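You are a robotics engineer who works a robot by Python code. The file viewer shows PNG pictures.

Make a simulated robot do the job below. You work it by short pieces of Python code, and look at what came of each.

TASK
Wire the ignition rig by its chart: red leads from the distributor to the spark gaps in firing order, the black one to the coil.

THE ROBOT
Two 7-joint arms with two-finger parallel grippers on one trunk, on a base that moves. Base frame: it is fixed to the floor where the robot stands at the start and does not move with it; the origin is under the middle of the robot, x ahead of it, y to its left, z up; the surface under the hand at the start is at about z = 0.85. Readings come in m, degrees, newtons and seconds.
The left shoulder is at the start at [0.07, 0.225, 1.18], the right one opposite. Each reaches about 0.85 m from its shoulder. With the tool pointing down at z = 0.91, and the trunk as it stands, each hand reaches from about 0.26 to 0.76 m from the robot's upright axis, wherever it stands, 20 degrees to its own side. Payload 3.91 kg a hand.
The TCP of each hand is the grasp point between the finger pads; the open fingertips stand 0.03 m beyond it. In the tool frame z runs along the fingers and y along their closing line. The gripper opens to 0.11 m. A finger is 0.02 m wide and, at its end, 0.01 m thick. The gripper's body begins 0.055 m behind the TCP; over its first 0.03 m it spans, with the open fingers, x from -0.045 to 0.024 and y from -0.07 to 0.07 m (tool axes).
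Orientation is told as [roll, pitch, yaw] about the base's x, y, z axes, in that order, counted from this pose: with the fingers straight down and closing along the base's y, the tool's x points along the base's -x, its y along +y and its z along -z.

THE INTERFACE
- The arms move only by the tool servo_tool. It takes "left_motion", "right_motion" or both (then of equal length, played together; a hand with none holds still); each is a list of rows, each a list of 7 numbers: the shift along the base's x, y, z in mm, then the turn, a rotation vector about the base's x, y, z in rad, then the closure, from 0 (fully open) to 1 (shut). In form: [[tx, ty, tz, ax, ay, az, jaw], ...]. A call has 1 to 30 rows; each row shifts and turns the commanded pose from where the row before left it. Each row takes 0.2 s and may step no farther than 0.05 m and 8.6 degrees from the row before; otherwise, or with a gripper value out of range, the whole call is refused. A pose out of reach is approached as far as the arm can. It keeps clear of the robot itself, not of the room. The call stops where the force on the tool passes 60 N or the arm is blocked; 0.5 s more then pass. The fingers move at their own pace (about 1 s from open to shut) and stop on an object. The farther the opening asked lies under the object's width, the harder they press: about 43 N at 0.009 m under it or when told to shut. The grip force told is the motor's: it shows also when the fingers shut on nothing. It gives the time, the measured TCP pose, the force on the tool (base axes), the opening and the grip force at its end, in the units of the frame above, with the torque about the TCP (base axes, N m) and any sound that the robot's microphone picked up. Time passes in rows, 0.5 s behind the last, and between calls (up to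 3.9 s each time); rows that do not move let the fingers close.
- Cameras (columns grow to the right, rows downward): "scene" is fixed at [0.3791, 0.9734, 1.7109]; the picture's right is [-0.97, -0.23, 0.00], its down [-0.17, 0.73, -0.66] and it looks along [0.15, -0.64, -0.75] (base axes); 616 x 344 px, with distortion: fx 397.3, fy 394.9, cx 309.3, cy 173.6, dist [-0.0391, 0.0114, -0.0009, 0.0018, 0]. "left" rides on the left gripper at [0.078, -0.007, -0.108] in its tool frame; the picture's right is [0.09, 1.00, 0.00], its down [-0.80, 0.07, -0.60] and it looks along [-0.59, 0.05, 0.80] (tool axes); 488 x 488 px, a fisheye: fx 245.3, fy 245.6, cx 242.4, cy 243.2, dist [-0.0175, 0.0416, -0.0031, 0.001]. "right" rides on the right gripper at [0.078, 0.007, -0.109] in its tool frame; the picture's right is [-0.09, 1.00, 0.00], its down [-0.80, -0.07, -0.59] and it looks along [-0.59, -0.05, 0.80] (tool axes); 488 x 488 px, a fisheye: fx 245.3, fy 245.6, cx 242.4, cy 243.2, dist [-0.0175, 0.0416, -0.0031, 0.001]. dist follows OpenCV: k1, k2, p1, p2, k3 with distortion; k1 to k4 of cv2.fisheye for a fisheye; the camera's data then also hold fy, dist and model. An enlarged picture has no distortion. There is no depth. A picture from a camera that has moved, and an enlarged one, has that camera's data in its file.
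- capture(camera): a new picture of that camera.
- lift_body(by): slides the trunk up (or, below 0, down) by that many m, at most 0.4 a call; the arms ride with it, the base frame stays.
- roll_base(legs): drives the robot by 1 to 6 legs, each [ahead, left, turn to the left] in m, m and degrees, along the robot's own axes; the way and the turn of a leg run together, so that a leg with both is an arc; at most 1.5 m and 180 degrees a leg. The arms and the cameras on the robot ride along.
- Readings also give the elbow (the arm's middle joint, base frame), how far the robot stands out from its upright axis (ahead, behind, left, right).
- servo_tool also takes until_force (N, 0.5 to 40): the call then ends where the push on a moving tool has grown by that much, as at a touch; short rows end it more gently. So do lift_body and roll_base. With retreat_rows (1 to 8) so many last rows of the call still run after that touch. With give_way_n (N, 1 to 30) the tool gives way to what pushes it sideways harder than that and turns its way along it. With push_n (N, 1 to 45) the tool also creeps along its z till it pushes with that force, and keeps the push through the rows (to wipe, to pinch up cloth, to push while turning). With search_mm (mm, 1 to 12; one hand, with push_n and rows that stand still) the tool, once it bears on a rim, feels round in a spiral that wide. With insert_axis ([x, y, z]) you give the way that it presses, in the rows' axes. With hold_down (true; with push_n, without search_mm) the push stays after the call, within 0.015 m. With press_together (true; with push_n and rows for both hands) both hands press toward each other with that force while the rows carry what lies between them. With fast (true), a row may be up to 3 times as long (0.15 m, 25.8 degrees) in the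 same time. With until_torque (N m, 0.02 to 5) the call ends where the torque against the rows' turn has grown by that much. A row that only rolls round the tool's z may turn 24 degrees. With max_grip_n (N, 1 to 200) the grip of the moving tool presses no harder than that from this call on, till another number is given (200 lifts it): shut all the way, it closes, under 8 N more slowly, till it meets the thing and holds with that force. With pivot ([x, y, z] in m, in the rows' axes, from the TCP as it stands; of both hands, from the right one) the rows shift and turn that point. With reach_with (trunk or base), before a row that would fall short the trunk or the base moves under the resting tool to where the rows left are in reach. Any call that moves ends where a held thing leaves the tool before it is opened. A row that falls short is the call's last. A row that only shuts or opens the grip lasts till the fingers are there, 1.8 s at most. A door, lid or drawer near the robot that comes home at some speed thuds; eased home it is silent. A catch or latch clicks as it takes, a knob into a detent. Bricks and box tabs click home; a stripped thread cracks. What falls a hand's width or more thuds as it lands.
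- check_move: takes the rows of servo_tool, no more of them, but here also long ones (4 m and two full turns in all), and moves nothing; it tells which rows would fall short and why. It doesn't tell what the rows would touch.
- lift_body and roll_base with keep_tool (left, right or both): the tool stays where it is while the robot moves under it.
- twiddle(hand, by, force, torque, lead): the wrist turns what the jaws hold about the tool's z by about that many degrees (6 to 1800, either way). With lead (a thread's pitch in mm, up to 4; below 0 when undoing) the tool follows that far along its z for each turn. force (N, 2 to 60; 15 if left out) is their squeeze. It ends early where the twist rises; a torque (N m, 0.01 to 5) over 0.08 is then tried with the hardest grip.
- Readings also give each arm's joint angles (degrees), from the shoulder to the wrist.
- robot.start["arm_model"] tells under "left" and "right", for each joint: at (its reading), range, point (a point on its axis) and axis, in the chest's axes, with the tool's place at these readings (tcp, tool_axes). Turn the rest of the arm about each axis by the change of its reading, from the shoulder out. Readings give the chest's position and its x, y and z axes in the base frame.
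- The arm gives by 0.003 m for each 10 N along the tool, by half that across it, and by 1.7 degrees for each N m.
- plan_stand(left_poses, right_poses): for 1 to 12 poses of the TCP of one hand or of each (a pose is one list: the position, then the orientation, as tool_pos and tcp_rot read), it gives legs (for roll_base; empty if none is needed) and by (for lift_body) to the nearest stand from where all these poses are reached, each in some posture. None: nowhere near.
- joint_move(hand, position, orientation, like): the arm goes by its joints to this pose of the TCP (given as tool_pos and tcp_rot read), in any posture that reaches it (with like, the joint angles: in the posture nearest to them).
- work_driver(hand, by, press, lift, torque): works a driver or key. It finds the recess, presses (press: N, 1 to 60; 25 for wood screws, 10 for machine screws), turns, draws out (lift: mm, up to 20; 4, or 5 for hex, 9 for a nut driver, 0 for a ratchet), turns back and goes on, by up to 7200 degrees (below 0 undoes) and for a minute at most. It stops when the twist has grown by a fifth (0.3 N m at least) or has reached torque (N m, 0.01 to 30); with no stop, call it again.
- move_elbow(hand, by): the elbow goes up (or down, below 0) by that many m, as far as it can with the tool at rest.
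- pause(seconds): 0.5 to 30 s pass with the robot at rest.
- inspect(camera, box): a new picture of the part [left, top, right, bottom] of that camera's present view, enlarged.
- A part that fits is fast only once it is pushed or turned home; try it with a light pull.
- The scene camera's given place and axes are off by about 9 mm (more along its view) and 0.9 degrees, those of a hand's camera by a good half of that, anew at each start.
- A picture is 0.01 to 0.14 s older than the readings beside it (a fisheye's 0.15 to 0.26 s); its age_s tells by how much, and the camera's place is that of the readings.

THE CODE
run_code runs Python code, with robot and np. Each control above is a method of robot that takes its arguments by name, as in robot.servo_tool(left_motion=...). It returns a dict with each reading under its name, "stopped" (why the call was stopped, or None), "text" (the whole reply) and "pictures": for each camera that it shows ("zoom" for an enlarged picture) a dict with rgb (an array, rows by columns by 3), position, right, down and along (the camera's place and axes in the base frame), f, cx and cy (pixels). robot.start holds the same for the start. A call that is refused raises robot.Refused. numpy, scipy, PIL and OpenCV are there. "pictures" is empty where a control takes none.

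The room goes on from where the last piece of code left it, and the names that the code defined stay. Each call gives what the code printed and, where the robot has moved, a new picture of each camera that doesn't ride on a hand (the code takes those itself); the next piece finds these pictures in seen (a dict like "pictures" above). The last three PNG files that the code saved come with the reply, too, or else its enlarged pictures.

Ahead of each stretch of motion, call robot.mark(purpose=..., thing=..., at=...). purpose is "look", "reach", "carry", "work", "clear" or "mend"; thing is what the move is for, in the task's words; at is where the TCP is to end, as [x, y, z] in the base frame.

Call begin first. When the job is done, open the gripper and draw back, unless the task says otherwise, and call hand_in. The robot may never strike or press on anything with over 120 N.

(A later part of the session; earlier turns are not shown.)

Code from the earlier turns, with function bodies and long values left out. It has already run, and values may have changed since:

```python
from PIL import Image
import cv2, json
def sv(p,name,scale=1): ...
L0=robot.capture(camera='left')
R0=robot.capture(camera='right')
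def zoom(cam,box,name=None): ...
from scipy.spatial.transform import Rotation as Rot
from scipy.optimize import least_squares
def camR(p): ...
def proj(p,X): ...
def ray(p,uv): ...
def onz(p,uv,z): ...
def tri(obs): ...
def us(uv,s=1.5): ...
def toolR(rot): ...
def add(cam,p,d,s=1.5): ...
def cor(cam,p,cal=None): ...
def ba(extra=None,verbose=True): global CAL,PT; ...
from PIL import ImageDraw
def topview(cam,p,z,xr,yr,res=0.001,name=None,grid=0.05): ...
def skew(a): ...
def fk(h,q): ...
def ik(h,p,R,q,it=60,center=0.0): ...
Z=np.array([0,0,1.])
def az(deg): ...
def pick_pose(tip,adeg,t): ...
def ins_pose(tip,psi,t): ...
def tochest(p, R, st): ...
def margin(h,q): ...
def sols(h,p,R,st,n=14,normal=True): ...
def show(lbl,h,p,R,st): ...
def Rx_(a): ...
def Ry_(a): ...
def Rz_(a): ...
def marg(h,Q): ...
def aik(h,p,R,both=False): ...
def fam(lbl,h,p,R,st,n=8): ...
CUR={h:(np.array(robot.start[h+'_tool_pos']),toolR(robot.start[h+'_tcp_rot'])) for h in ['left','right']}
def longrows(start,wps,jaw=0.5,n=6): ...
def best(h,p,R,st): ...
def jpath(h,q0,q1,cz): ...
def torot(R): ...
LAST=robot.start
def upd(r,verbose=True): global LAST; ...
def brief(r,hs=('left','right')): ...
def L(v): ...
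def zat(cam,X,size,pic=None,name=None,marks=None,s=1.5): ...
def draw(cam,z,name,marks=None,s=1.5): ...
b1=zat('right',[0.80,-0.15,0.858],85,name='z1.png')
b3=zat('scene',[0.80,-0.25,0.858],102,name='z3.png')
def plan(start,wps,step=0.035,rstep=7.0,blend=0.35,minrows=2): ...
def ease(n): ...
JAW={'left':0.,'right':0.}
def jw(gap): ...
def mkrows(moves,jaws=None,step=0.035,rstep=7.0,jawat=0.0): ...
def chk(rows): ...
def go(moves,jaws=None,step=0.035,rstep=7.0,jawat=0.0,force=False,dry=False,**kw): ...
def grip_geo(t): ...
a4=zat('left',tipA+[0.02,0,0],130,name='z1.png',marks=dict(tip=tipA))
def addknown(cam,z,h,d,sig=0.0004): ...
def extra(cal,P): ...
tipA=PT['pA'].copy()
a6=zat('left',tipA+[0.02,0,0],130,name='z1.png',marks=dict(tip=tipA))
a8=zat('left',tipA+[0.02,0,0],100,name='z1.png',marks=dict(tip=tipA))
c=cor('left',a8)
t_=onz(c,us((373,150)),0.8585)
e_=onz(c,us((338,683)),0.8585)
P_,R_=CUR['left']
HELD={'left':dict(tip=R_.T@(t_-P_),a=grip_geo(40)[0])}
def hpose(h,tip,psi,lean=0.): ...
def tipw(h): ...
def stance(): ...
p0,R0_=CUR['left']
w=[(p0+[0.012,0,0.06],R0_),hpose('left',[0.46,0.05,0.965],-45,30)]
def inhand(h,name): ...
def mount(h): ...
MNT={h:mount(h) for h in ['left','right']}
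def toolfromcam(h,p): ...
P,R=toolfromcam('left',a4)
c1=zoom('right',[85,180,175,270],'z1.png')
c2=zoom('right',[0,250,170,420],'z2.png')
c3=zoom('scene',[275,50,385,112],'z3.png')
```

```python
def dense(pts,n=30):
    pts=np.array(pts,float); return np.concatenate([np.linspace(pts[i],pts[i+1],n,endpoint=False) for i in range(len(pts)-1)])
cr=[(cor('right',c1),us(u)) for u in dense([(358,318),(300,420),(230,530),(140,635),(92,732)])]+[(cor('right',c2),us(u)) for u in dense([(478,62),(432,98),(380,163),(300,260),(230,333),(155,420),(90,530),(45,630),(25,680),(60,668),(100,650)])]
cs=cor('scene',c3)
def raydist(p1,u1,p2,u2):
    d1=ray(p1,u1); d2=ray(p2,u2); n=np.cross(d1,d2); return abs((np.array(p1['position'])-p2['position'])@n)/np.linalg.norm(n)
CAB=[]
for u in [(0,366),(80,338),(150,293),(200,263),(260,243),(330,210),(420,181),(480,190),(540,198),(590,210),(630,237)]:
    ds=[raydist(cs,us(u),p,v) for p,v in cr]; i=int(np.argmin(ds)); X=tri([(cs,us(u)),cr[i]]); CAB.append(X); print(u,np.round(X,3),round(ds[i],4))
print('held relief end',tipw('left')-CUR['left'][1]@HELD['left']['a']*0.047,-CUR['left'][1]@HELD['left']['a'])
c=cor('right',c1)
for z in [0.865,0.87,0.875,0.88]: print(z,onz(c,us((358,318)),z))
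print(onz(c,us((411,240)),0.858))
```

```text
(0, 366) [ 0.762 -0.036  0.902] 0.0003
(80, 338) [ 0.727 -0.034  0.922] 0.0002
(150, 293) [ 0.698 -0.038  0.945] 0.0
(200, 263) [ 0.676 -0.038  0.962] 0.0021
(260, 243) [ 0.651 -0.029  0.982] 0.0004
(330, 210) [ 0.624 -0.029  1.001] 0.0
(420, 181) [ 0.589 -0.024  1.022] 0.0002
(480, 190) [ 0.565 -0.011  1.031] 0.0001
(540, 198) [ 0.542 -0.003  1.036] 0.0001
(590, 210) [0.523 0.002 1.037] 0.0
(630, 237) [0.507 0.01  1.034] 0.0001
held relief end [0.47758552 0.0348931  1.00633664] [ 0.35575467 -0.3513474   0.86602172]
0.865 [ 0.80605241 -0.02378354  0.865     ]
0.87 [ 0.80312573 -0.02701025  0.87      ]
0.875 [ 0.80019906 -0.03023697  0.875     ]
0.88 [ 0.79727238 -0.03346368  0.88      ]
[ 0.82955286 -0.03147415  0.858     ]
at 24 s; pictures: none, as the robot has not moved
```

```python
from scipy.optimize import minimize
LC=0.392; NS=16; PL=0.047
def rod(p0,t0,Lg,mp,end=None,tipfix=None,floor=0.85,init=None):
    """Lg: gravito-bending length; mp: plug weight in m of cable; end=(relief point, direction into plug)"""
    ds=LC/NS; EI=Lg**3
    def shape(x):
        T=x.reshape(-1,3); n=np.linalg.norm(T,axis=1)[:,None]; T=T/n
        ls=np.r_[np.full(NS,ds),PL]
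        return T,n,ls,p0+np.cumsum(T*ls[:,None],0)
    def E(x):
        T,n,ls,P=shape(x); TT=np.r_[[t0],T]; D=np.diff(TT,axis=0); k=np.full(NS+1,EI/ds); k[0]*=2; k[-1]*=2
        e=0.5*(k*(D**2).sum(1)).sum(); gT=k[:,None]*D; gT[:-1]-=k[1:,None]*D[1:]
        gP=np.zeros_like(P); w=np.r_[np.full(NS-1,ds),ds/2+mp*0.45,mp*0.55]; e+=(w*P[:,2]).sum(); gP[:,2]+=w
        pen=np.minimum(P[:,2]-floor-np.r_[np.full(NS-1,0.003),0.008,0.003],0); e+=200*(pen**2).sum(); gP[:,2]+=400*pen
        if end is not None:
            for i,X in ((-2,end[0]),(-1,end[0]+PL*end[1])): d=P[i]-X; e+=500*d@d; gP[i]+=1000*d
        if tipfix is not None: d=P[-1,:2]-tipfix[:2]; e+=200*d@d; gP[-1,:2]+=400*d
        gT+=np.cumsum(gP[::-1],0)[::-1]*ls[:,None]
        g=(gT-T*(gT*T).sum(1)[:,None])/n
        return e*100+((n-1)**2).sum()*0.1,(g*100+0.2*(n-1)*T).ravel()
    s=minimize(E,np.array(init,float).ravel(),jac=True,method='L-BFGS-B',options=dict(maxiter=3000,ftol=1e-13,gtol=1e-8))
    T,n,ls,P=shape(s.x); return np.r_[[p0],P],T
p0_=tipw('left')-CUR['left'][1]@HELD['left']['a']*0.047; t0_=-CUR['left'][1]@HELD['left']['a']
ini=np.tile(np.array([0.9,-0.15,-0.35]),(NS+1,1))
CB=np.array(CAB+[[0.80,-0.03,0.876]])
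for Lg in [0.07,0.09,0.11,0.13,0.16,0.2]:
    o=[]
    for mp in [0.1,0.25,0.5]:
        P,T=rod(p0_,t0_,Lg,mp,tipfix=np.array([0.838,-0.031]),init=ini); D=dense(P,10)
        o.append('%.4f/%d'%(np.sqrt(np.mean([np.min(((D-x)**2).sum(1)) for x in CB])),np.degrees(np.arcsin(-T[-1,2]))))
    print(Lg,o)
```

```text
0.07 ['0.0672/2', '0.0672/5', '0.0672/5']
0.09 ['0.0507/5', '0.0507/5', '0.0508/5']
0.11 ['0.0355/6', '0.0355/6', '0.0356/6']
0.13 ['0.0145/20', '0.0191/15', '0.0255/9']
0.16 ['0.0081/33', '0.0070/32', '0.0063/28']
0.2 ['0.0351/38', '0.0208/37', '0.0119/36']
at 24 s; pictures: none, as the robot has not moved
```

```python
from scipy.ndimage import map_coordinates, gaussian_filter
DIM=dict(pin=0.0086,body=0.0366,rel=0.0466,r=0.008,r1=0.0053,r2=0.0042,rp=0.0025)
def plug_contour(q,tip,a):
    """returns (s,r,theta) of outline points, and the frame"""
    C=np.array(q['position']); D=DIM
    w=C-tip; u=w-a*(w@a); dp=np.linalg.norm(u); u/=dp; v=np.cross(a,u); sc=-(w@a)
    pts=[]; ch=0.0007
    ts=np.arccos(D['r']/dp)
    for s in np.linspace(D['pin']+0.002,D['body']-0.002,10):
        for sg in (1,-1): pts.append((s,D['r'],sg*ts,'s'))
    for s0,facing,sgn in ((D['pin'],sc<D['pin'],1),(D['body'],sc>D['body'],-1)):
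        ths=np.linspace(ts+0.35,2*np.pi-ts-0.35,13) if facing else np.linspace(-ts+0.35,ts-0.35,13)
        for th in ths: pts.append((s0+sgn*ch*0.3,D['r']-ch*0.4,th,'f' if sgn>0 else 'b'))
    for f in (0.45,0.65,0.85):
        for sg in (1,-1): pts.append((D['body']+f*(D['rel']-D['body']),D['r1']+f*(D['r2']-D['r1']),sg*np.pi/2,'r'))
    X=lambda s,r,th: tip-a*s+r*(np.cos(th)*u+np.sin(th)*v)
    def hull(s1,r1,s2,r2):
        th=np.linspace(0,2*np.pi,24,endpoint=False)
        return cv2.convexHull(proj(q,np.array([X(s,r,t) for s,r in((s1,r1),(s2,r2)) for t in th])).astype(np.float32))
    hb=hull(D['pin'],D['r'],D['body'],D['r']); hr=hull(D['body'],D['r1']+0.0005,D['rel']+0.01,D['r2']+0.0005); hp=hull(0,D['rp']+0.0005,D['pin'],D['rp']+0.0005)
    out=[]
    for s,r,th,k in pts:
        x=X(s,r,th); uv=proj(q,x)[0]; t=(float(uv[0]),float(uv[1]))
        if k=='r' and cv2.pointPolygonTest(hb,t,True)>-2: continue
        if k=='b' and cv2.pointPolygonTest(hr,t,True)>-1: continue
        if k=='f' and sc<D['pin'] and cv2.pointPolygonTest(hp,t,True)>-1: continue
        x2=X(s+0.001,r,th) if k in 'sr' else X(s,r,th+0.05)
        d=proj(q,x2)[0]-uv; n=np.array([d[1],-d[0]])/np.linalg.norm(d)
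        ctr=proj(q,tip-a*(s if k in 'sr' else (D['pin']+D['body'])/2))[0]
        if n@(uv-ctr)<0: n=-n
        out.append((s,r,np.cos(th)*u+np.sin(th)*v,uv,n,k))
    return out
def feat(z,color):
    im=np.asarray(z['rgb']).astype(float)
    if color=='red': f=(im[...,0]-im[...,1])/(im[...,0]+im[...,1]+12); f=np.clip((f-0.1)/0.35,0,1)
    else:
        f=-(im[...,0]-im[...,2])/(im.sum(-1)+12)*8-np.log(im.sum(-1)+12)*0.8
    return gaussian_filter(f,0.7)
def fitplug(views,tip,a,prior,color='red',rng_mm=(4,3,2,1.2,0.8),verbose=True):
    """views: list of corrected pictures; prior(tip,a)-> residuals"""
    tip=np.array(tip,float); a=np.array(a,float); a/=np.linalg.norm(a); F=[feat(q,color) for q in views]
    for rg in rng_mm:
        M=[]
        for q,f in zip(views,F):
            depth=(tip-a*0.02-q['position'])@q['along']; k=q['f']/depth*0.001; ts=np.arange(-rg*k-1,rg*k+1,0.25); dl=max(1.0,0.2*k)
            for s,r,e,uv,n,kind in plug_contour(q,tip,a):
                P=uv[None]+ts[:,None]*n
                if P.min()<3 or P[:,0].max()>f.shape[1]-4 or P[:,1].max()>f.shape[0]-4: continue
                sc=map_coordinates(f,(P-dl*n)[:,::-1].T,order=1)-map_coordinates(f,(P+dl*n)[:,::-1].T,order=1)
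                i=np.argmax(sc*(1-0.3*(ts/ts[-1])**2))
                if sc[i]>0.25 and 0<i<len(ts)-1: M.append((q,s,r,e,P[i],n,k))
        e1=np.cross(a,[0.3,0.5,0.8]); e1/=np.linalg.norm(e1); e2=np.cross(a,e1)
        def un(x):
            aa=a+e1*x[3]+e2*x[4]; return tip+x[:3]*0.001,aa/np.linalg.norm(aa)
        def res(x):
            t,aa=un(x); r_=[]
            for q in views:
                m=[o for o in M if o[0] is q]
                if not m: continue
                X=np.array([t-aa*o[1]+o[2]*(o[3]-aa*(o[3]@aa)) for o in m]); d=proj(q,X)-np.array([o[4] for o in m])
                e=(d*np.array([o[5] for o in m])).sum(1)/max(0.6,0.12*m[0][6]); r_+=list(np.sign(e)*np.sqrt(2*np.log1p(e*e/2)))
            return np.r_[r_,prior(t,aa)]
        s=least_squares(res,np.zeros(5),x_scale=[1,1,1,.02,.02]); tip,a=un(s.x)
    if verbose: print('fit n',len(M),'rms',round(np.sqrt(np.mean(s.fun[:len(M)]**2)),2),'tip',np.round(tip,4),'az %.1f down %.1f'%(np.degrees(np.arctan2(a[1],a[0])),np.degrees(np.arcsin(-a[2]))))
    return tip,a
def drawplug(views,tip,a,name,marks=None,size=360):
    ims=[]
    for q in views:
        im=Image.fromarray(np.asarray(q['rgb']).astype(np.uint8)); c=proj(q,tip-a*0.018)[0]; k=q['f']/((tip-q['position'])@q['along'])*0.036
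        s=size/(2*k); im=im.transform((size,size),Image.AFFINE,(1/s,0,c[0]-k+0.5,0,1/s,c[1]-k+0.5),Image.BICUBIC); d=ImageDraw.Draw(im)
        for o in plug_contour(q,tip,a):
            u=(o[3]-c+k)*s-.5; d.ellipse([u[0]-1,u[1]-1,u[0]+1,u[1]+1],fill=(0,255,0))
        for kk,X in {'':tip,**(marks or {})}.items():
            u=(proj(q,X)[0]-c+k)*s-.5; d.ellipse([u[0]-1.5,u[1]-1.5,u[0]+1.5,u[1]+1.5],fill=(0,255,255)); d.text((u[0]+6,u[1]-12),kk,fill=(0,255,255))
        ims.append(np.asarray(im))
    Image.fromarray(np.concatenate(ims,1)).save(name)
flat=lambda t,a:[(t[2]-0.8585)/0.0005,a[2]/0.005]
for z in (a4,a6,a8):
    v=[cor('left',z)]; t,a=fitplug(v,tipA,az(176.5),flat); t,a=fitplug(v,t,a,lambda t,a:[0.])
drawplug(v,t,a,'z1.png',size=600)
v=[cor('right',b1)]; t,a=fitplug(v,PT['fB'],az(-7),flat);  t,a=fitplug(v,t,a,lambda t,a:[0.])
v=[cor('right',b1),cor('scene',b3)]; t,a=fitplug(v,t,a,lambda t,a:[0.]); drawplug(v,t,a,'z2.png')
```

```text
fit n 43 rms 0.61 tip [ 0.3264 -0.0033  0.8601] az 176.3 down 0.3
fit n 43 rms 0.45 tip [ 0.3266 -0.0033  0.8617] az 176.3 down -0.9
fit n 43 rms 0.65 tip [ 0.3265 -0.0029  0.859 ] az 176.2 down 0.1
fit n 43 rms 0.6 tip [ 0.3265 -0.0029  0.8595] az 176.3 down -0.5
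fit n 35 rms 1.04 tip [ 0.3253 -0.0019  0.8581] az 176.0 down -0.1
fit n 35 rms 1.05 tip [ 0.3252 -0.0018  0.8575] az 175.8 down 0.5
fit n 43 rms 0.96 tip [ 0.7896 -0.1272  0.8595] az -7.1 down 0.1
fit n 43 rms 0.66 tip [ 0.7876 -0.1287  0.8639] az -7.6 down -0.4
fit n 86 rms 0.87 tip [ 0.7904 -0.1269  0.8584] az -7.7 down -0.6
at 24 s; pictures: z1.png, z2.png
```

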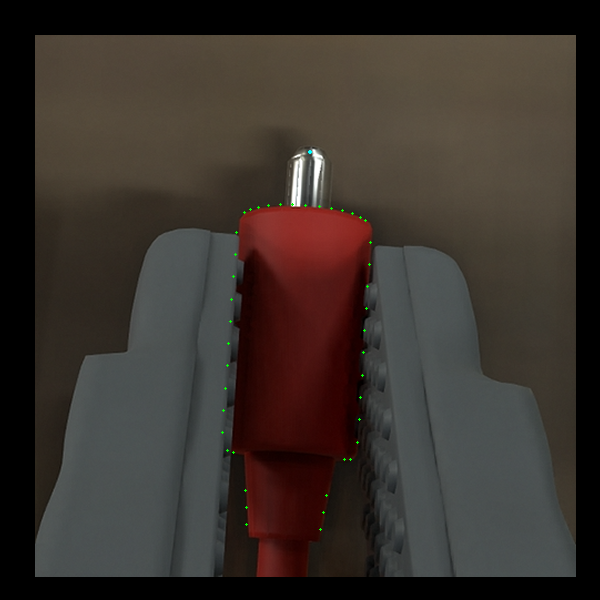

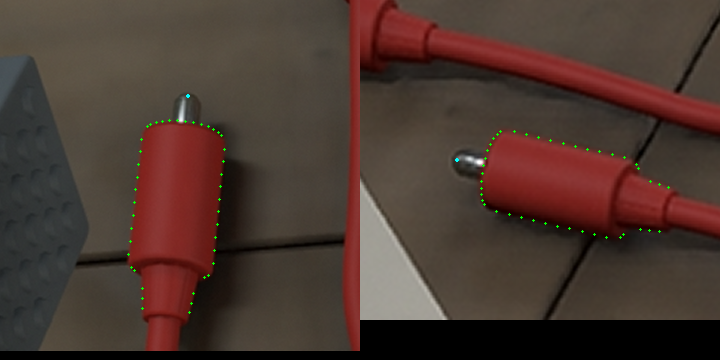

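```python
DIM.update(pin=0.009,body=0.037,rel=0.047)
def predict(tip,psi,lean,Lg=0.158,mp=0.3):
    P,R=hpose('left',tip,psi,lean); a=R@HELD['left']['a']
    ini=np.tile(az(psi)*0.9-Z*0.3,(NS+1,1)); Pp,T=rod(np.array(tip)-a*0.047,-a,Lg,mp,init=ini)
    print(tip,psi,lean,'-> free tip',np.round(Pp[-1],3),'down %.0f'%np.degrees(np.arcsin(-T[-1,2])),'top %.3f'%Pp[:,2].max())
    return Pp,T
for tip,psi,lean in [([0.46,0.05,0.965],-11,30),([0.35,0.03,0.965],-11,30),([0.35,0.03,0.965],-11,0),([0.35,0.03,1.0],-11,0),([0.35,0.03,1.05],-11,0),([0.35,0.03,0.92],-11,30),([0.35,0.03,0.89],-11,60),([0.35,0.03,1.1],-11,30)]: predict(tip,psi,lean)
for psi in [-12,-20]:
    w=[hpose('left',[0.345,0.03,0.965],psi,30)]; go({'left':w},dry=True); fam('hold','left',*w[0],stance(),2)
def gpose(tip,a,alpha,depth=0.0):
    """grip of a plug with axis a; the tool stands alpha steeper than the plug, camera on the pin's side"""
    a=np.array(a)/np.linalg.norm(a); y=np.cross(a,Z); y/=np.linalg.norm(y)
    at,tt=grip_geo(90-alpha); tt=tt-depth*np.array([np.sin(np.radians(90-alpha)),0,-np.cos(np.radians(90-alpha))])*-1
    T=np.c_[at,[0,1,0],np.cross(at,[0,1,0])]; W=np.c_[a,y,np.cross(a,y)]; R=W@T.T
    return np.array(tip)-R@tt,R
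print(gpose([0.7,0,0.858],az(-5),35),pick_pose([0.7,0,0.858],-5,55))
aa=az(-11)*np.cos(np.radians(32))-Z*np.sin(np.radians(32))
fam('far','right',*gpose([0.72,-0.045,0.854],aa,35),stance(),3)
fam('G8','right',*ins_pose(PT['G8'],70,55),stance(),3)
for psi in [-30,-10,10]: fam('T8','left',*hpose('left',PT['T8'],psi),stance(),3)
```

```text
[0.46, 0.05, 0.965] -11 30 -> free tip [ 0.843 -0.024  0.852] down 35 top 1.042
[0.35, 0.03, 0.965] -11 30 -> free tip [ 0.733 -0.044  0.852] down 35 top 1.042
[0.35, 0.03, 0.965] -11 0 -> free tip [ 0.654 -0.029  0.852] down 52 top 1.073
[0.35, 0.03, 1.0] -11 0 -> free tip [ 0.622 -0.023  0.852] down 62 top 1.104
[0.35, 0.03, 1.05] -11 0 -> free tip [ 0.565 -0.012  0.853] down 77 top 1.145
[0.35, 0.03, 0.92] -11 30 -> free tip [ 0.756 -0.049  0.852] down 23 top 0.999
[0.35, 0.03, 0.89] -11 60 -> free tip [ 0.81  -0.059  0.852] down 6 top 0.928
[0.35, 0.03, 1.1] -11 30 -> free tip [ 0.59  -0.017  0.853] down 77 top 1.166
CHECK 7 rows: left hand would fall short: row 6, 7 (row 6: joint 5, 7 at its end (1 is at the shoulder); short by 0.017 m and 5.0 degrees; another posture of the arm reaches the last pose; with reach_with the robot looks for a place from which the rows are in reach)
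hold left 21
    [ 143   -3 -133  134  -33   -3 -159] m 10 elbow [0.26 0.2  1.5 ]
    [   3   10  -42  135   -1 -113   33] m 1 elbow [0.1  0.27 0.97]
CHECK 5 rows: left hand would fall short: row 5 (row 5: joint 5, 7 at its end (1 is at the shoulder); short by 0.009 m and 2.0 degrees; the last pose is in reach with the trunk moved by -0.05 m; with reach_with the robot looks for a place from which the rows are in reach)
hold left 19
    [ 151   -9 -140  135  -18   -3 -165] m 7 elbow [0.22 0.17 1.52]
    [   1    9  -41  135    1 -112   21] m 3 elbow [0.09 0.26 0.97]
(array([0.65687373, 0.00377306, 0.87639881]), array([[ 0.5713938 , -0.08715574,  0.81603492],
       [-0.04999048, -0.9961947 , -0.0713938 ],
       [ 0.81915204,  0.        , -0.57357644]])) (array([0.65687373, 0.00377306, 0.87639881]), array([[ 0.5713938 , -0.08715574,  0.81603492],
       [-0.04999048, -0.9961947 , -0.0713938 ],
       [ 0.81915204,  0.        , -0.57357644]]))
far right 76
    [ 61  -2 -46  34 -45 -58 -90] m 20 elbow [ 0.33 -0.2   1.14]
    [  49   -5  -30   44  -15  -71 -126] m 17 elbow [ 0.3  -0.19  1.09]
    [ 75  -7 -83  21 -58 -26 -60] m 16 elbow [ 0.35 -0.17  1.2 ]
G8 right 42
    [  87   17 -101   84  -43    0   87] m 40 elbow [ 0.36 -0.3   1.25]
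    [ 62  15 -65  80 -65 -20  66] m 19 elbow [ 0.33 -0.28  1.14]
    [ 111    4 -137   88  -10   11  114] m 9 elbow [ 0.35 -0.23  1.37]
T8 left 38
    [-14  56  16 117 -55 -13  63] m 26 elbow [0.04 0.48 1.11]
    [ 29  93 -52 120 -19  -3  81] m 23 elbow [0.07 0.53 1.28]
    [ -6  98 -20 120 -14  -2  84] m 23 elbow [0.08 0.52 1.3 ]
T8 left 39
    [ -8  27  21 125 -65 -45  62] m 19 elbow [0.04 0.37 1.01]
    [-18  63   9 127 -40 -33  81] m 17 elbow [0.04 0.49 1.14]
    [-26 102  -2 128 -11 -27 102] m 16 elbow [0.11 0.52 1.32]
T8 left 77
    [ -2  62 -10 129 -40 -58  99] m 14 elbow [0.08 0.49 1.13]
    [ 34  78 -51 129 -37 -54 117] m 14 elbow [0.12 0.52 1.22]
    [ 72  80 -91 130 -35 -52 123] m 14 elbow [0.13 0.52 1.25]
at 24 s; pictures: scene
```

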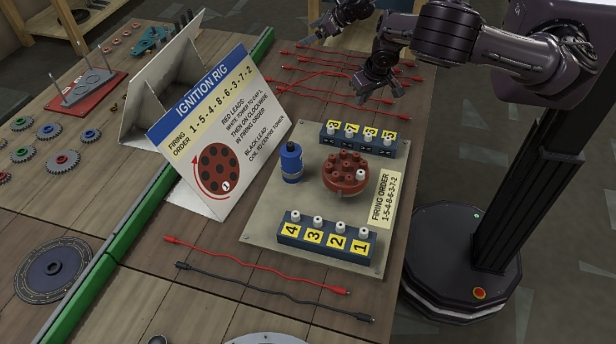

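```python
def hpose(h,tip,psi,lean=0.,ldir=None):
    a=HELD[h]['a']; y=np.array([0,1.,0]); y=y-a*(a@y); y/=np.linalg.norm(y); f=np.cross(a,y)
    if f[2]<0: f=-f
    d=az(psi); T=np.c_[a,f,np.cross(a,f)]; W=np.c_[-Z,d,np.cross(-Z,d)]
    R=Rot.from_rotvec(np.radians(lean)*np.cross(Z,az(psi if ldir is None else ldir))).as_matrix()@W@T.T
    return np.array(tip)-R@HELD[h]['tip'],R
def predict(pose,h='left',Lg=0.158,mp=0.3):
    P,R=pose; a=R@HELD[h]['a']; tip=P+R@HELD[h]['tip']; d=-a.copy(); d[2]=0; d/=np.linalg.norm(d)+1e-9
    ini=np.tile(d*0.9-Z*0.3,(NS+1,1)); Pp,T=rod(tip-a*0.047,-a,Lg,mp,init=ini)
    print('   -> free tip',np.round(Pp[-1],3),'down %.0f'%np.degrees(np.arcsin(-T[-1,2])),'top %.3f'%Pp[:,2].max())
    return Pp,T
for tip,psi,lean in [([0.37,0.02,0.95],-40,15),([0.37,0.02,0.95],-30,15),([0.36,0.02,0.94],-35,20),([0.39,0.02,0.95],-30,10)]:
    w=[hpose('left',tip,psi,lean,-10)]; print(tip,psi,lean); predict(w[0]); go({'left':w},dry=True); fam('hold','left',*w[0],stance(),2)
def adir(azd,down): return az(azd)*np.cos(np.radians(down))-Z*np.sin(np.radians(down))
for x,dn in [(0.72,38),(0.70,42),(0.68,48)]:
    fam('far','right',*gpose([x,-0.045,0.854],adir(-11,dn),35),stance(),2)
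    fam('prefar','right',*gpose([x-0.02,-0.045,0.854+0.09],adir(-11,dn),35),stance(),2)
```

```text
[0.37, 0.02, 0.95] -40 15
   -> free tip [ 0.726 -0.043  0.852] down 40 top 1.046
CHECK 5 rows: every row is in reach
hold left 33
    [ -8   2 -40 135  69 -93 -66] m 8 elbow [0.04 0.22 0.97]
    [ 42  46 -57 135 -68 -40 114] m 8 elbow [0.22 0.43 1.12]
[0.37, 0.02, 0.95] -30 15
   -> free tip [ 0.726 -0.043  0.852] down 40 top 1.046
CHECK 5 rows: every row is in reach
hold left 47
    [  4  18 -56 136  72 -89 -39] m 8 elbow [0.09 0.3  0.98]
    [ 65  42 -80 136 -72 -46 141] m 8 elbow [0.28 0.41 1.17]
[0.36, 0.02, 0.94] -35 20
   -> free tip [ 0.735 -0.046  0.852] down 34 top 1.031
CHECK 5 rows: every row is in reach
hold left 34
    [ 52  43 -67 134 -74 -40 130] m 9 elbow [0.25 0.42 1.14]
    [ -1  12 -48 134  69 -95 -48] m 9 elbow [0.07 0.27 0.97]
[0.39, 0.02, 0.95] -30 10
   -> free tip [ 0.733 -0.041  0.852] down 43 top 1.051
CHECK 6 rows: every row is in reach
hold left 70
    [ 38  40 -55 134 -73 -57 120] m 9 elbow [0.22 0.41 1.09]
    [ -8   3 -46 134  73 -79 -60] m 9 elbow [0.04 0.23 0.97]
far right 36
    [  60   -7  -30   27  -34  -67 -111] m 15 elbow [ 0.33 -0.18  1.14]
    [  52  -12  -20   36    1  -74 -147] m 11 elbow [ 0.31 -0.16  1.11]
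prefar right 90
    [ 64  -5 -25  38 -65 -77 -84] m 18 elbow [ 0.34 -0.19  1.16]
    [  95   -6 -120   38  -65   13  -30] m 17 elbow [ 0.36 -0.18  1.29]
far right 38
    [  62   -7  -30   25  -45  -67 -102] m 16 elbow [ 0.34 -0.18  1.15]
    [  51  -10  -19   40  -10  -79 -138] m 13 elbow [ 0.3  -0.17  1.1 ]
prefar right 94
    [  98   -5 -123   42  -66   19  -27] m 18 elbow [ 0.36 -0.18  1.3 ]
    [ 61  -8 -13  40 -67 -87 -87] m 15 elbow [ 0.33 -0.18  1.14]
far right 42
    [  62   -8  -21   23  -46  -74 -105] m 14 elbow [ 0.34 -0.17  1.15]
    [  51  -11  -15   39  -10  -85 -141] m 11 elbow [ 0.3  -0.16  1.1 ]
prefar right 83
    [  99   -7 -127   40  -67   28  -27] m 16 elbow [ 0.36 -0.17  1.31]
    [ 61 -11  -3  36 -71 -96 -87] m 11 elbow [ 0.33 -0.17  1.15]
at 24 s; pictures: scene
```

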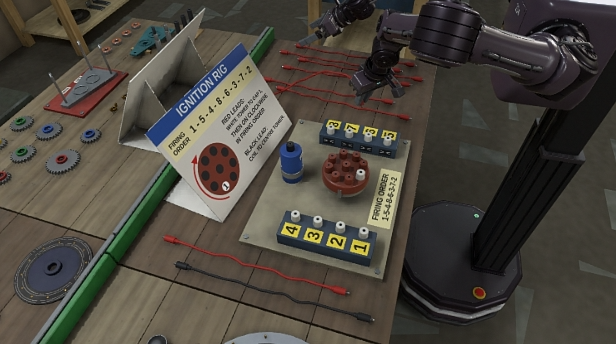

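```python
c=cor('scene',b3); d=ray(c,us((91,30))); n=az(80.8); o=np.array(c['position']); CT=o+d*(([0.679,0.049,0.85]-o)@n)/(d@n); print('chart top right',CT)
wl=[hpose('left',[0.355,0.015,0.95],-38,15,-12)]; predict(wl[0])
wr=[gpose([0.69,-0.07,0.854+0.10],adir(-11,38),35)]
go({'left':wl,'right':wr},{'right':jw(0.04)},step=0.022,dry=True);
```

```text
chart top right [0.82517893 0.02532418 1.1183035 ]
   -> free tip [ 0.709 -0.06   0.852] down 40 top 1.046
CHECK 9 rows: every row is in reach
at 24 s; pictures: scene
```

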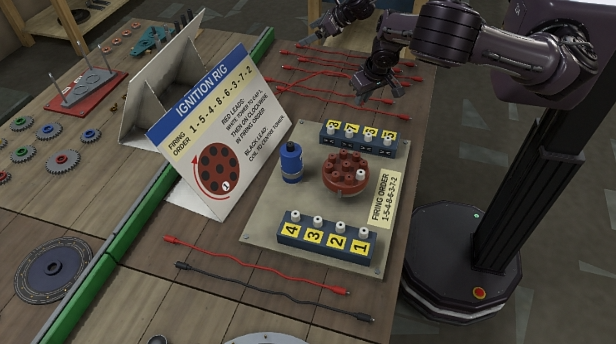

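```python
robot.mark(purpose='reach',thing='red lead for gap 8, far plug',at=L(wr[0][0]-[0,0,0.1]))
r=go({'left':wl,'right':wr},{'right':jw(0.04)},step=0.022)
sv(robot.capture(camera='right')['pictures']['right'],'r.png',1.5)
d1=zat('scene',[0.69,-0.05,0.88],102,name='z1.png')
d2=zat('right',[0.70,-0.05,0.865],100,name='z2.png')
```

```text
l [0.3487, 0.0239, 0.9909] [-7.9, -36.4, -32.7] F [-0.9, 0.1, -0.8] gap 0.0142 43.4 q [107, 37, -124, 141, -37, -36, 141]
r [0.6675, -0.0656, 0.9966] [0.0, 16.9, 169.3] F [-0.1, 0.8, -0.1] gap 0.0399 0.0 q [77, 5, -61, 43, -84, -41, -51]
  * left joints allow a turn about the tool's z of [320.0, -40.0]
  * right joints allow a turn about the tool's z of [360.0, -160.0]
  t 26.9 base [-0.0016, -0.0003, 0.2] chest [0.0048, 0.0006, 1.2713]
  err l [ 0.5 -1.8 -2.2] [ 0.  -0.3 -0.2]
  err r [-0.1  0.1  1.4] [0.  0.1 0.3]
at 28 s; pictures: scene, r.png, z1.png, z2.png
```

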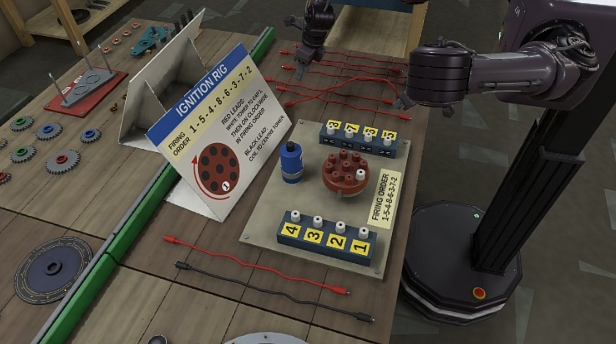

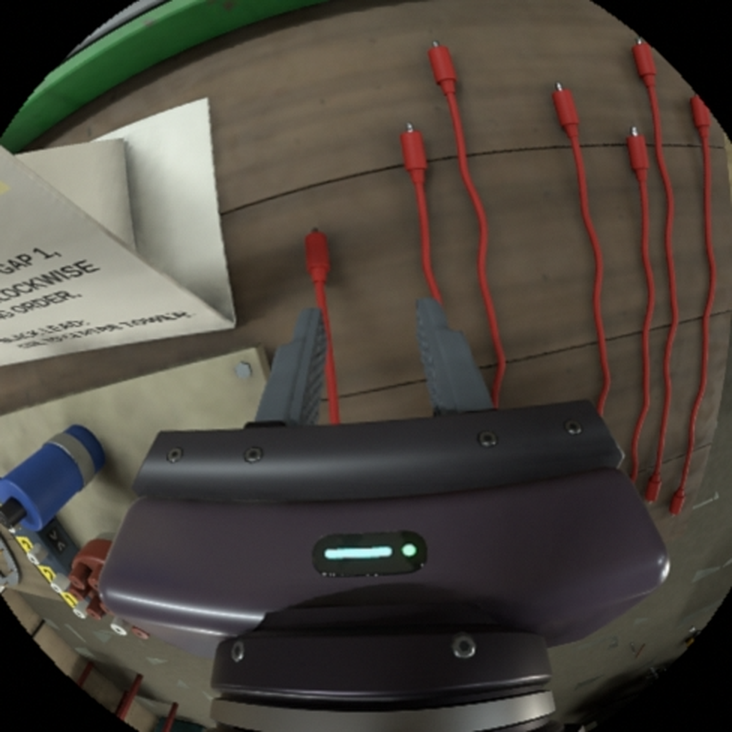

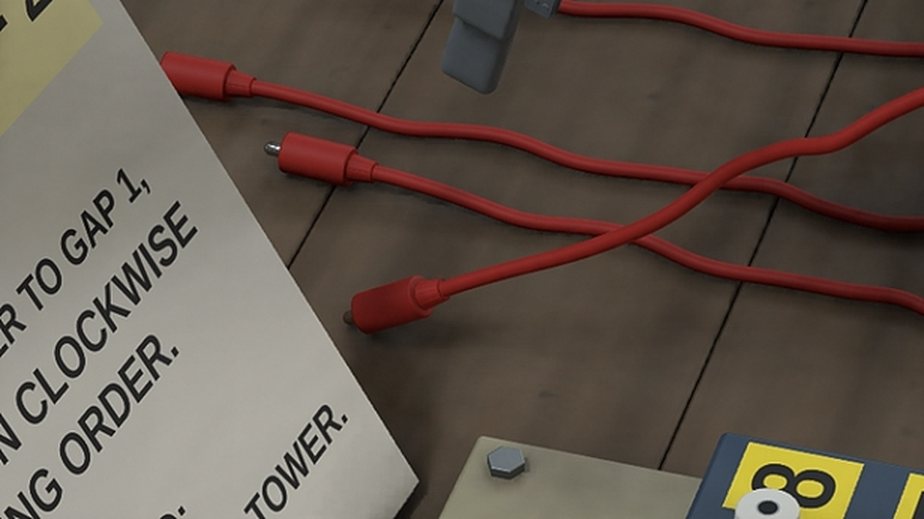

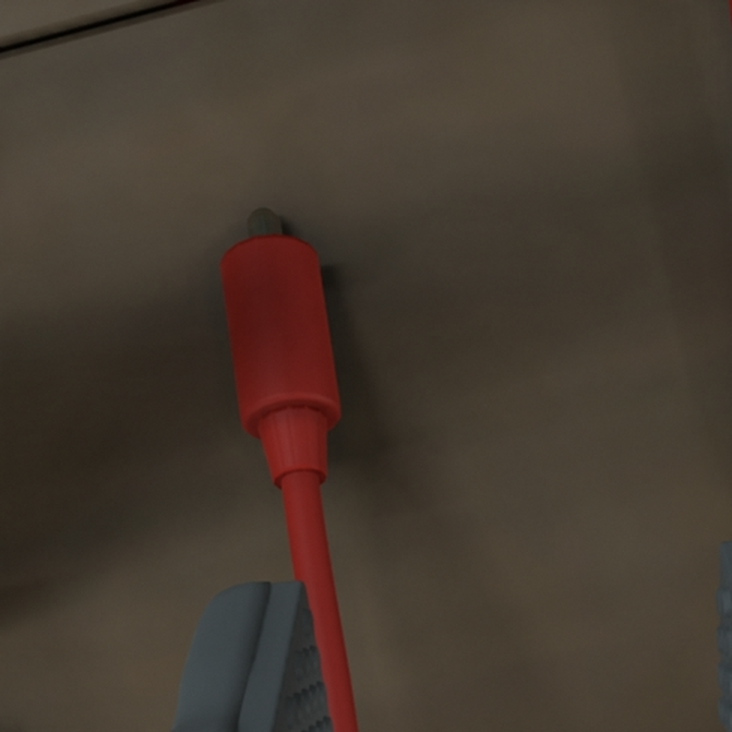

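```python
def seed(views,tips,ends):
    t=tri([(q,us(u)) for q,u in zip(views,tips)]); e=tri([(q,us(u)) for q,u in zip(views,ends)]); return t,(t-e)/np.linalg.norm(t-e)
v=[cor('scene',d1),cor('right',d2)]
t,a=seed(v,[(344,318),(263,212)],[(443,289),(302,478)]); print(t,a)
t,a=fitplug(v,t,a,lambda t,a:[0.]); drawplug(v,t,a,'z1.png')
t1,a1_=fitplug(v[1:],t,a,lambda t,a:[0.])
print(LAST['left_elbow'],LAST['right_elbow'])
```

```text
[ 0.73286437 -0.03949243  0.852092  ] [ 0.86161487 -0.0719172  -0.50244177]
fit n 84 rms 0.76 tip [ 0.7326 -0.0394  0.8518] az -5.0 down 30.6
fit n 43 rms 0.52 tip [ 0.7323 -0.0399  0.8551] az -4.9 down 30.8
[0.3108, 0.3929, 1.3329] [0.3644, -0.2329, 1.2118]
at 28 s; pictures: z1.png
```

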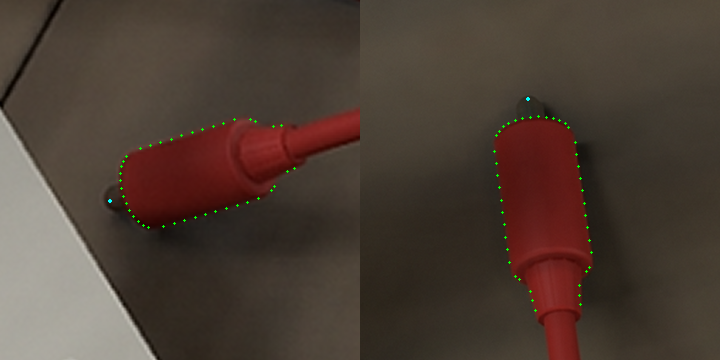

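```python
def grip_geo(t,H=0.007,off=0.027):
    t=np.radians(t); a=np.array([np.cos(t),0,np.sin(t)]); up=np.array([np.sin(t),0,-np.cos(t)])
    Q=np.array([-0.01,0,0.03])+H*up; C=Q+a*H*(1/np.tan(t)-np.tan(t))/2
    return a, C+off*a
def gpose(tip,a,alpha,H=0.009,off=0.0285):
    a=np.array(a)/np.linalg.norm(a); y=np.cross(a,Z); y/=np.linalg.norm(y)
    at,tt=grip_geo(90-alpha,H,off)
    T=np.c_[at,[0,1,0],np.cross(at,[0,1,0])]; W=np.c_[a,y,np.cross(a,y)]; R=W@T.T
    return np.array(tip)-R@tt,R
FT,FA=t,a
p,R=gpose(FT,FA,35)
robot.mark(purpose='reach',thing='red lead for gap 8, far plug',at=L(p))
r=go({'right':[(p-R[:,2]*0.05,R),(p,R)]},step=0.025)
def look(h,tip,a,prior=None,color='red',name='z1.png',other=()):
    z=zat(h,tip-a*0.02,100); v=[cor(h,z)]+[cor(c,zat(c,tip-a*0.02,102 if c=='scene' else 82)) for c in other]
    t,a=fitplug(v,tip,a,prior or (lambda t,a:[0.]),color); drawplug(v,t,a,name,size=420)
    P,R=CUR[h]; Pc,Rc=toolfromcam(h,z)
    print('  in tool: tip',np.round(R.T@(t-P)*1000,1),'a',np.round(R.T@a,3),'| by cam: tip',np.round(Rc.T@(t-Pc)*1000,1),'alpha %.1f'%np.degrees(np.arctan2((Rc.T@a)[0],(Rc.T@a)[2])))
    return t,a,z
t,a,z=look('right',FT,FA,other=['scene']); print(np.round(grip_geo(55,0.009,0.0285)[1]*1000,1))
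sv(z,'z2.png',1.5)
```

```text
r [0.7031, -0.0349, 0.8869] [0.0, 24.5, 174.6] F [1.3, -0.2, -0.1] gap 0.0399 0.1 q [70, -1, -72, 31, -55, -36, -71]
  * right joints allow a turn about the tool's z of [240.0, -150.0]
  t 29.7 base [-0.0016, -0.0003, 0.2] chest [0.0047, 0.0011, 1.2713]
  err r [-0.1  2.  -1.4] [-0.  -0.1 -0.4]
fit n 56 rms 0.54 tip [ 0.7328 -0.0384  0.8533] az -4.9 down 29.2
  in tool: tip [13.2  0.7 43. ] a [ 0.592 -0.008  0.806] | by cam: tip [13.5  1.4 43.4] alpha 36.1
[11.8  0.  45.5]
at 30 s; pictures: scene, z1.png, z2.png
```

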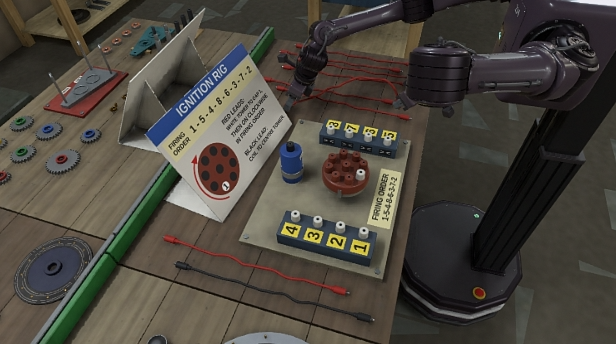

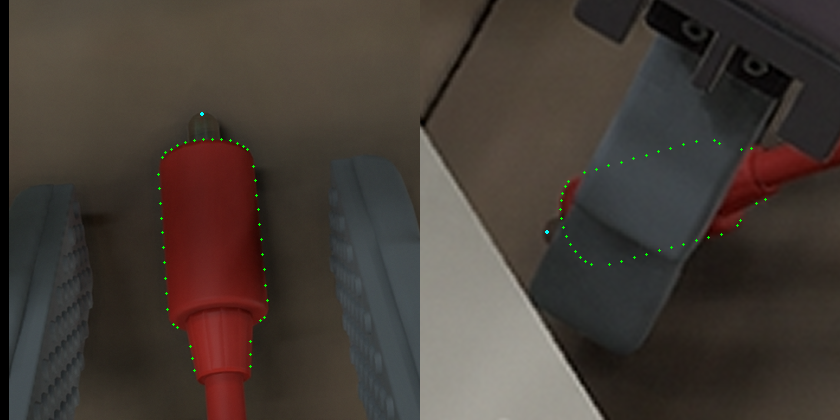

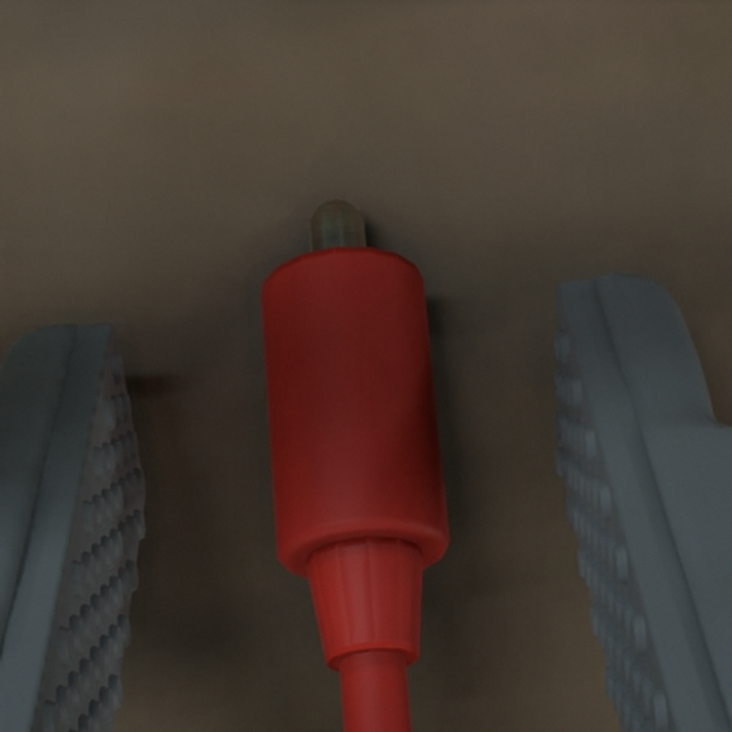

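```python
d=CUR['right'][1]@np.array([1.0,0.7,-2.0])
r=upd(robot.servo_tool(right_motion=[[float(d[0]),float(d[1]),float(d[2]),0,0,0,JAW['right']],[0,0,0,0,0,0,1.0]])); JAW['right']=1.0
def held(h,color='red',name='z1.png',init=None):
    pic=robot.capture(camera=h)['pictures'][h]; P,R=toolfromcam(h,pic); g=init or HELD[h]
    tip=P+R@g['tip']; a=R@g['a']
    z=zat(h,tip-a*0.015,90,pic); v=[cor(h,z)]
    n=np.cross(R[:,1],a)
    t,a2=fitplug(v,tip,a,lambda t,aa:[((t-tip)@n)/0.001,(aa@R[:,1])/0.01],color,verbose=False); drawplug(v,t,a2,name,size=420)
    o=dict(tip=R.T@(t-P),a=R.T@a2); print(h,'held: tip',np.round(o['tip']*1000,1),'alpha %.1f side %.1f'%(np.degrees(np.arctan2(o['a'][0],o['a'][2])),np.degrees(o['a'][1])),'| cam-reading',np.round(R.T@(P-CUR[h][0])*1000,1))
    return o
o=held('right',init=dict(tip=np.array([12.3,0.7,45.3])/1000,a=np.array([0.59,0,0.807]))); HELD['right']=o
o=held('left',name='z2.png'); HELD['left']=o
```

```text
l [0.3491, 0.0236, 0.9913] [-7.9, -36.3, -32.7] F [0.5, -0.1, -0.2] gap 0.0142 43.2 q [107, 37, -124, 141, -37, -36, 141]
r [0.7027, -0.0369, 0.8887] [0.1, 24.5, 174.7] F [-1.1, -0.7, 0.5] gap 0.0143 43.1 q [70, -1, -72, 32, -55, -37, -71]
  * right joints allow a turn about the tool's z of [240.0, -150.0]
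  t 30.8 base [-0.0016, -0.0003, 0.2] chest [0.0057, 0.0006, 1.2704]
right held: tip [12.8  0.8 45.4] alpha 35.8 side 0.1 | cam-reading [-1.2 -1.6 -0.7]
left held: tip [17.   1.4 42.1] alpha 49.6 side 0.3 | cam-reading [-0.7 -2.3 -0.8]
at 31 s; pictures: scene, z1.png, z2.png
```

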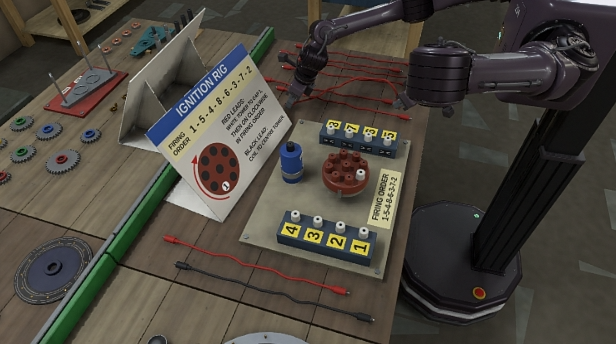

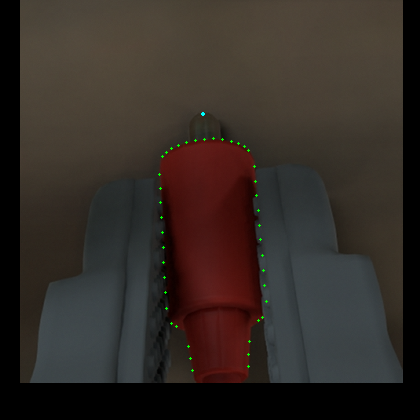

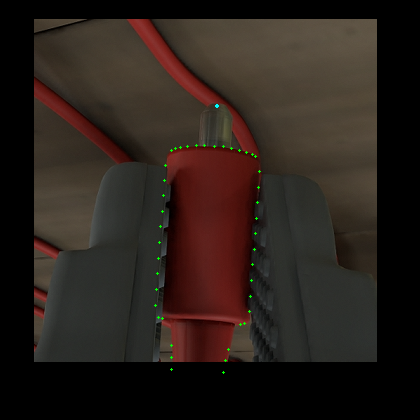

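```python
def sdbox(P,lo,hi):
    lo=np.array(lo);hi=np.array(hi); d=np.abs(P-(lo+hi)/2)-(hi-lo)/2
    return np.linalg.norm(np.maximum(d,0),axis=1)+np.minimum(d.max(1),0)
def gsdf(Pw,pose,gap):
    P=(Pw-pose[0])@pose[1]; Pa=P.copy(); Pa[:,1]=np.abs(P[:,1]); g=gap/2
    d={'tip':sdbox(Pa,[-.01,g,.008],[.01,g+.01,.03]),'finger':sdbox(Pa,[-.012,g,-.048],[.012,g+.016,.008]),
       'body':sdbox(P,[-.024,-.07,-.108],[.024,.07,-.047]),'motor':sdbox(P,[-.045,-.035,-.105],[-.02,.035,-.055]),
       'wrist':np.minimum(np.linalg.norm(P-[0,0,-.19],axis=1)-.052,np.linalg.norm(P-[0,0,-.13],axis=1)-.04),
       'cam':np.minimum(np.linalg.norm(P-[.088,0,-.12],axis=1)-.021,sdbox(P,[.03,-.012,-.135],[.08,.012,-.115]))}
    return d
def gpts(pose):
    pts=[[x,y,z] for x in(-.024,0,.024) for y in np.linspace(-.07,.07,7) for z in(-.047,-.08,-.108)]+[[x,y,z] for x in(-.01,.01) for y in(-.02,.02) for z in(.03,0,-.03)]+[[-.045,y,z] for y in(-.035,0,.035) for z in(-.055,-.105)]
    for c,r in(([0,0,-.19],.052),([.088,0,-.12],.021)):
        for d in np.r_[np.eye(3),-np.eye(3),np.array([[a,b,c_] for a in(-1,1) for b in(-1,1) for c_ in(-1,1)])/1.732]: pts.append(np.array(c)+d*r)
    return pose[0]+np.array(pts)@pose[1].T
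OB={}
def ring(c,r,n=12): return np.array([c+r*az(a) for a in np.linspace(0,360,n,endpoint=False)])
def quad(a,b,c,n=14,m=14): a,b,c=map(np.array,(a,b,c)); return np.array([a+(b-a)*u+(c-a)*v for u in np.linspace(0,1,n) for v in np.linspace(0,1,m)])
for n in PT:
    if n[0] in 'TG' or n=='CO': OB[n]=(np.r_[[PT[n]],ring(PT[n],0.010)],0)
OB['coil']=(np.r_[ring(PT['CO']-[0,0,0.022],0.029),ring(PT['CO']-[0,0,0.06],0.03)],0)
OB['blockR']=(quad([0.338,0.071,0.909],[0.565,0.059,0.909],[0.342,0.142,0.909],24,8),0)
OB['blockL']=(quad([0.362,0.507,0.909],[0.589,0.495,0.909],[0.358,0.435,0.909],24,8),0)
OB['chart']=(quad([0.679,0.049,0.85],[0.747,0.466,0.85],CT,30,24),0)
def clearance(poses,gaps=None,skip=(),thr=0.02):
    n=len(next(iter(poses.values()))); res={}
    for i in range(n):
        cur={h:(poses[h][i] if h in poses else CUR[h]) for h in CUR}
        for h in poses:
            g=(gaps or {}).get(h,0.016)
            for k,(Pw,r) in OB.items():
                if k in skip: continue
                for part,d in gsdf(Pw,cur[h],g).items():
                    d=d.min()-r
                    if d<res.get((h,k),(9,))[0]: res[(h,k)]=(d,part,i)
            d=gpts(cur[h])[:,2].min()-0.85
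            if d<res.get((h,'table'),(9,))[0]: res[(h,'table')]=(d,'',i)
        d=min(v.min() for v in gsdf(gpts(cur['left']),cur['right'],0.03).values())
        if d<res.get(('both','hands'),(9,))[0]: res[('both','hands')]=(d,'',i)
    print('  clear(n=%d):'%n,'; '.join('%s-%s %d %s@%d'%(k[0][0],k[1],v[0]*1000,v[1],v[2]) for k,v in sorted(res.items(),key=lambda kv:kv[1][0]) if v[0]<thr or k[1]=='hands'))
def spans(poses):
    n=len(next(iter(poses.values()))); o=[]
    for i in range(n):
        e=[(lambda P:P[0]+P[1]@(HELD[h]['tip']-HELD[h]['a']*0.047))(poses[h][i] if h in poses else CUR[h]) for h in('left','right')]
        o.append(np.linalg.norm(e[0]-e[1]))
    print('  span',np.round(o[::2],2))
def trial(moves,gaps=None,skip=(),span=False,**kw):
    rows,poses=mkrows(moves,None,kw.get('step',0.035),kw.get('rstep',7.0)); print(' ',chk(rows)); clearance(poses,gaps,skip)
    if span: spans(poses)
    return poses
pr,Rr=CUR['right']
wl=[hpose('left',[0.40,0.09,1.02],-30,5),hpose('left',PT['T8']+[-0.02,-0.03,0.05],-22),hpose('left',PT['T8']+[0,0,0.012],-20)]
wr=[(pr+[-0.05,-0.005,0.07],Rr),hpose('right',[0.60,0.0,0.97],110,15,0),hpose('right',PT['G8']+[0,-0.01,0.04],65),hpose('right',PT['G8']+[0,0,0.02],62)]
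ps=trial({'left':wl,'right':wr},span=True)
```

```text
left hand would fall short: row 6, 7, 8 (row 6: joint 4, 5 at its end (1 is at the shoulder); short by 0.013 m and 1.0 degrees; another posture of the arm reaches the last pose; with reach_with the robot looks for a place from which the rows are in reach)
right hand would fall short: row 19, 20, 21, 22, 23, 24 (row 19: the arm can't take that pose from this posture; short by 0.019 m and 7.0 degrees; another posture of the arm reaches the last pose; with reach_with the robot looks for a place from which the rows are in reach)
  clear(n=26): r-table 7 @0; r-chart 17 body@0; b-hands 122 @25
  span [0.35 0.31 0.28 0.27 0.27 0.26 0.26 0.26 0.26 0.25 0.23 0.21 0.19]
at 31 s; pictures: scene
```

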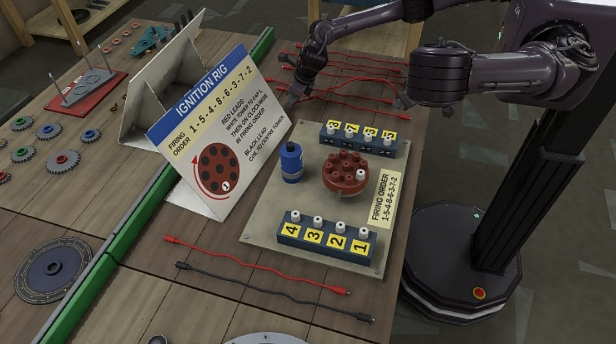

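```python
wl=[hpose('left',[0.45,0.08,0.99],-32,10,-12),hpose('left',PT['T8']+[-0.005,-0.05,0.05],-24),hpose('left',PT['T8']+[0,0,0.012],-20)]
ps=trial({'left':wl})
for psi in [55,62,70,80,90]:
    wr=[(pr+[-0.05,-0.005,0.07],Rr),hpose('right',PT['G8']+[0.01,-0.03,0.05],psi+8),hpose('right',PT['G8']+[0,0,0.02],psi)]
    print(psi); ps=trial({'left':wl,'right':wr},span=True)
    q=np.radians(LAST['right_joint angles']); o=[]
    for P in ps['right']:
        q,e=ik('right',*tochest(*P,stance()),q,it=14,center=0.05); o.append((int(margin('right',q).min()),int(e*1000)))
    print(o[::2],np.round(np.degrees(q)))
```

```text
every row is in reach
  clear(n=13): b-hands 152 @5
55
  every row is in reach
  clear(n=24): r-table 7 @0; r-chart 17 body@0; b-hands 114 @23
  span [0.35 0.3  0.25 0.22 0.19 0.18 0.18 0.18 0.18 0.19 0.2  0.19]
[(18, 0), (20, 0), (8, 0), (3, 0), (0, 0), (0, 0), (0, 0), (2, 0), (6, 0), (10, 0), (14, 0), (20, 0)] [ 65.  16. -70.  87. -62. -28.  87.]
62
  every row is in reach
  clear(n=23): r-table 7 @0; r-chart 17 body@0; b-hands 121 @11
  span [0.35 0.3  0.25 0.21 0.19 0.18 0.18 0.18 0.18 0.19 0.2  0.19]
[(18, 0), (19, 0), (8, 0), (3, 0), (0, 0), (0, 0), (1, 0), (3, 0), (6, 0), (11, 0), (16, 0), (21, 0)] [ 67.  16. -70.  85. -62. -22.  80.]
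70
  every row is in reach
  clear(n=22): r-table 7 @0; r-chart 17 body@0; b-hands 125 @10
  span [0.35 0.3  0.24 0.21 0.19 0.18 0.18 0.18 0.19 0.19 0.19]
[(18, 0), (19, 0), (7, 0), (2, 0), (0, 0), (0, 0), (1, 0), (3, 0), (7, 0), (12, 0), (19, 0)] [ 68.  16. -71.  81. -63. -15.  72.]
80
  every row is in reach
  clear(n=21): r-table 7 @0; r-chart 17 body@0; b-hands 129 @9
  span [0.35 0.3  0.24 0.21 0.19 0.18 0.18 0.18 0.19 0.19 0.19]
[(18, 0), (20, 0), (7, 0), (1, 0), (0, 0), (0, 0), (1, 0), (3, 0), (7, 0), (13, 0), (20, 0)] [ 71.  15. -73.  76. -64.  -5.  62.]
90
  every row is in reach
  clear(n=20): r-table 7 @0; r-chart 17 body@0; b-hands 132 @9
  span [0.35 0.3  0.24 0.21 0.19 0.18 0.18 0.19 0.19 0.19]
[(18, 0), (20, 0), (7, 0), (1, 0), (0, 0), (0, 0), (1, 0), (3, 0), (7, 0), (15, 0)] [ 75.  13. -76.  69. -66.   4.  52.]
at 31 s; pictures: scene
```

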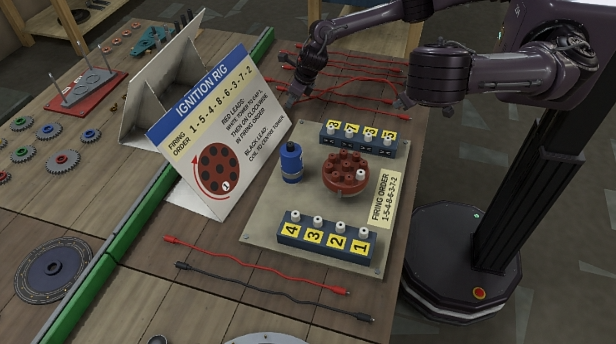

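```python
wr=[(pr+[-0.05,-0.005,0.07],Rr),hpose('right',PT['G8']+[0.01,-0.03,0.05],70),hpose('right',PT['G8']+[0,0,0.012],62)]
robot.mark(purpose='carry',thing='red lead to tower 8 and gap 8',at=L(wl[-1][0]))
r=go({'left':wl,'right':wr})
e1=zat('left',PT['T8']+[0,0,0.015],120,name='z1.png',marks=dict(PT,tip=tipw('left')))
e2=zat('right',PT['G8']+[0,0,0.015],120,name='z2.png',marks=dict(PT,tip=tipw('right')))
e3=zat('right',PT['T8']+[0,0,0.01],82,name='z3.png',marks=dict(PT,tip=tipw('left')))
```

```text
l [0.4869, 0.3044, 1.0181] [-0.4, -49.6, -19.8] F [-0.9, 0.6, 0.4] gap 0.0142 43.3 q [107, 96, -124, 128, -26, -16, 87]
r [0.5327, 0.1005, 0.9875] [-0.1, -35.6, 61.9] F [-0.1, 0.1, -0.4] gap 0.0143 42.2 q [64, 17, -68, 87, -63, -24, 78]
  * left joints allow a turn about the tool's z of [260.0, -80.0]
  * right joints allow a turn about the tool's z of [120.0, -300.0]
  t 36.5 base [-0.0016, -0.0003, 0.2] chest [0.0054, 0.0015, 1.2707]
  err l [-0.4  1.1  0.1] [ 0.   0.  -0.1]
  err r [-0.1  0.   0.3] [-0.2  0.1 -0.2]
at 36 s; pictures: scene, z1.png, z2.png, z3.png
```

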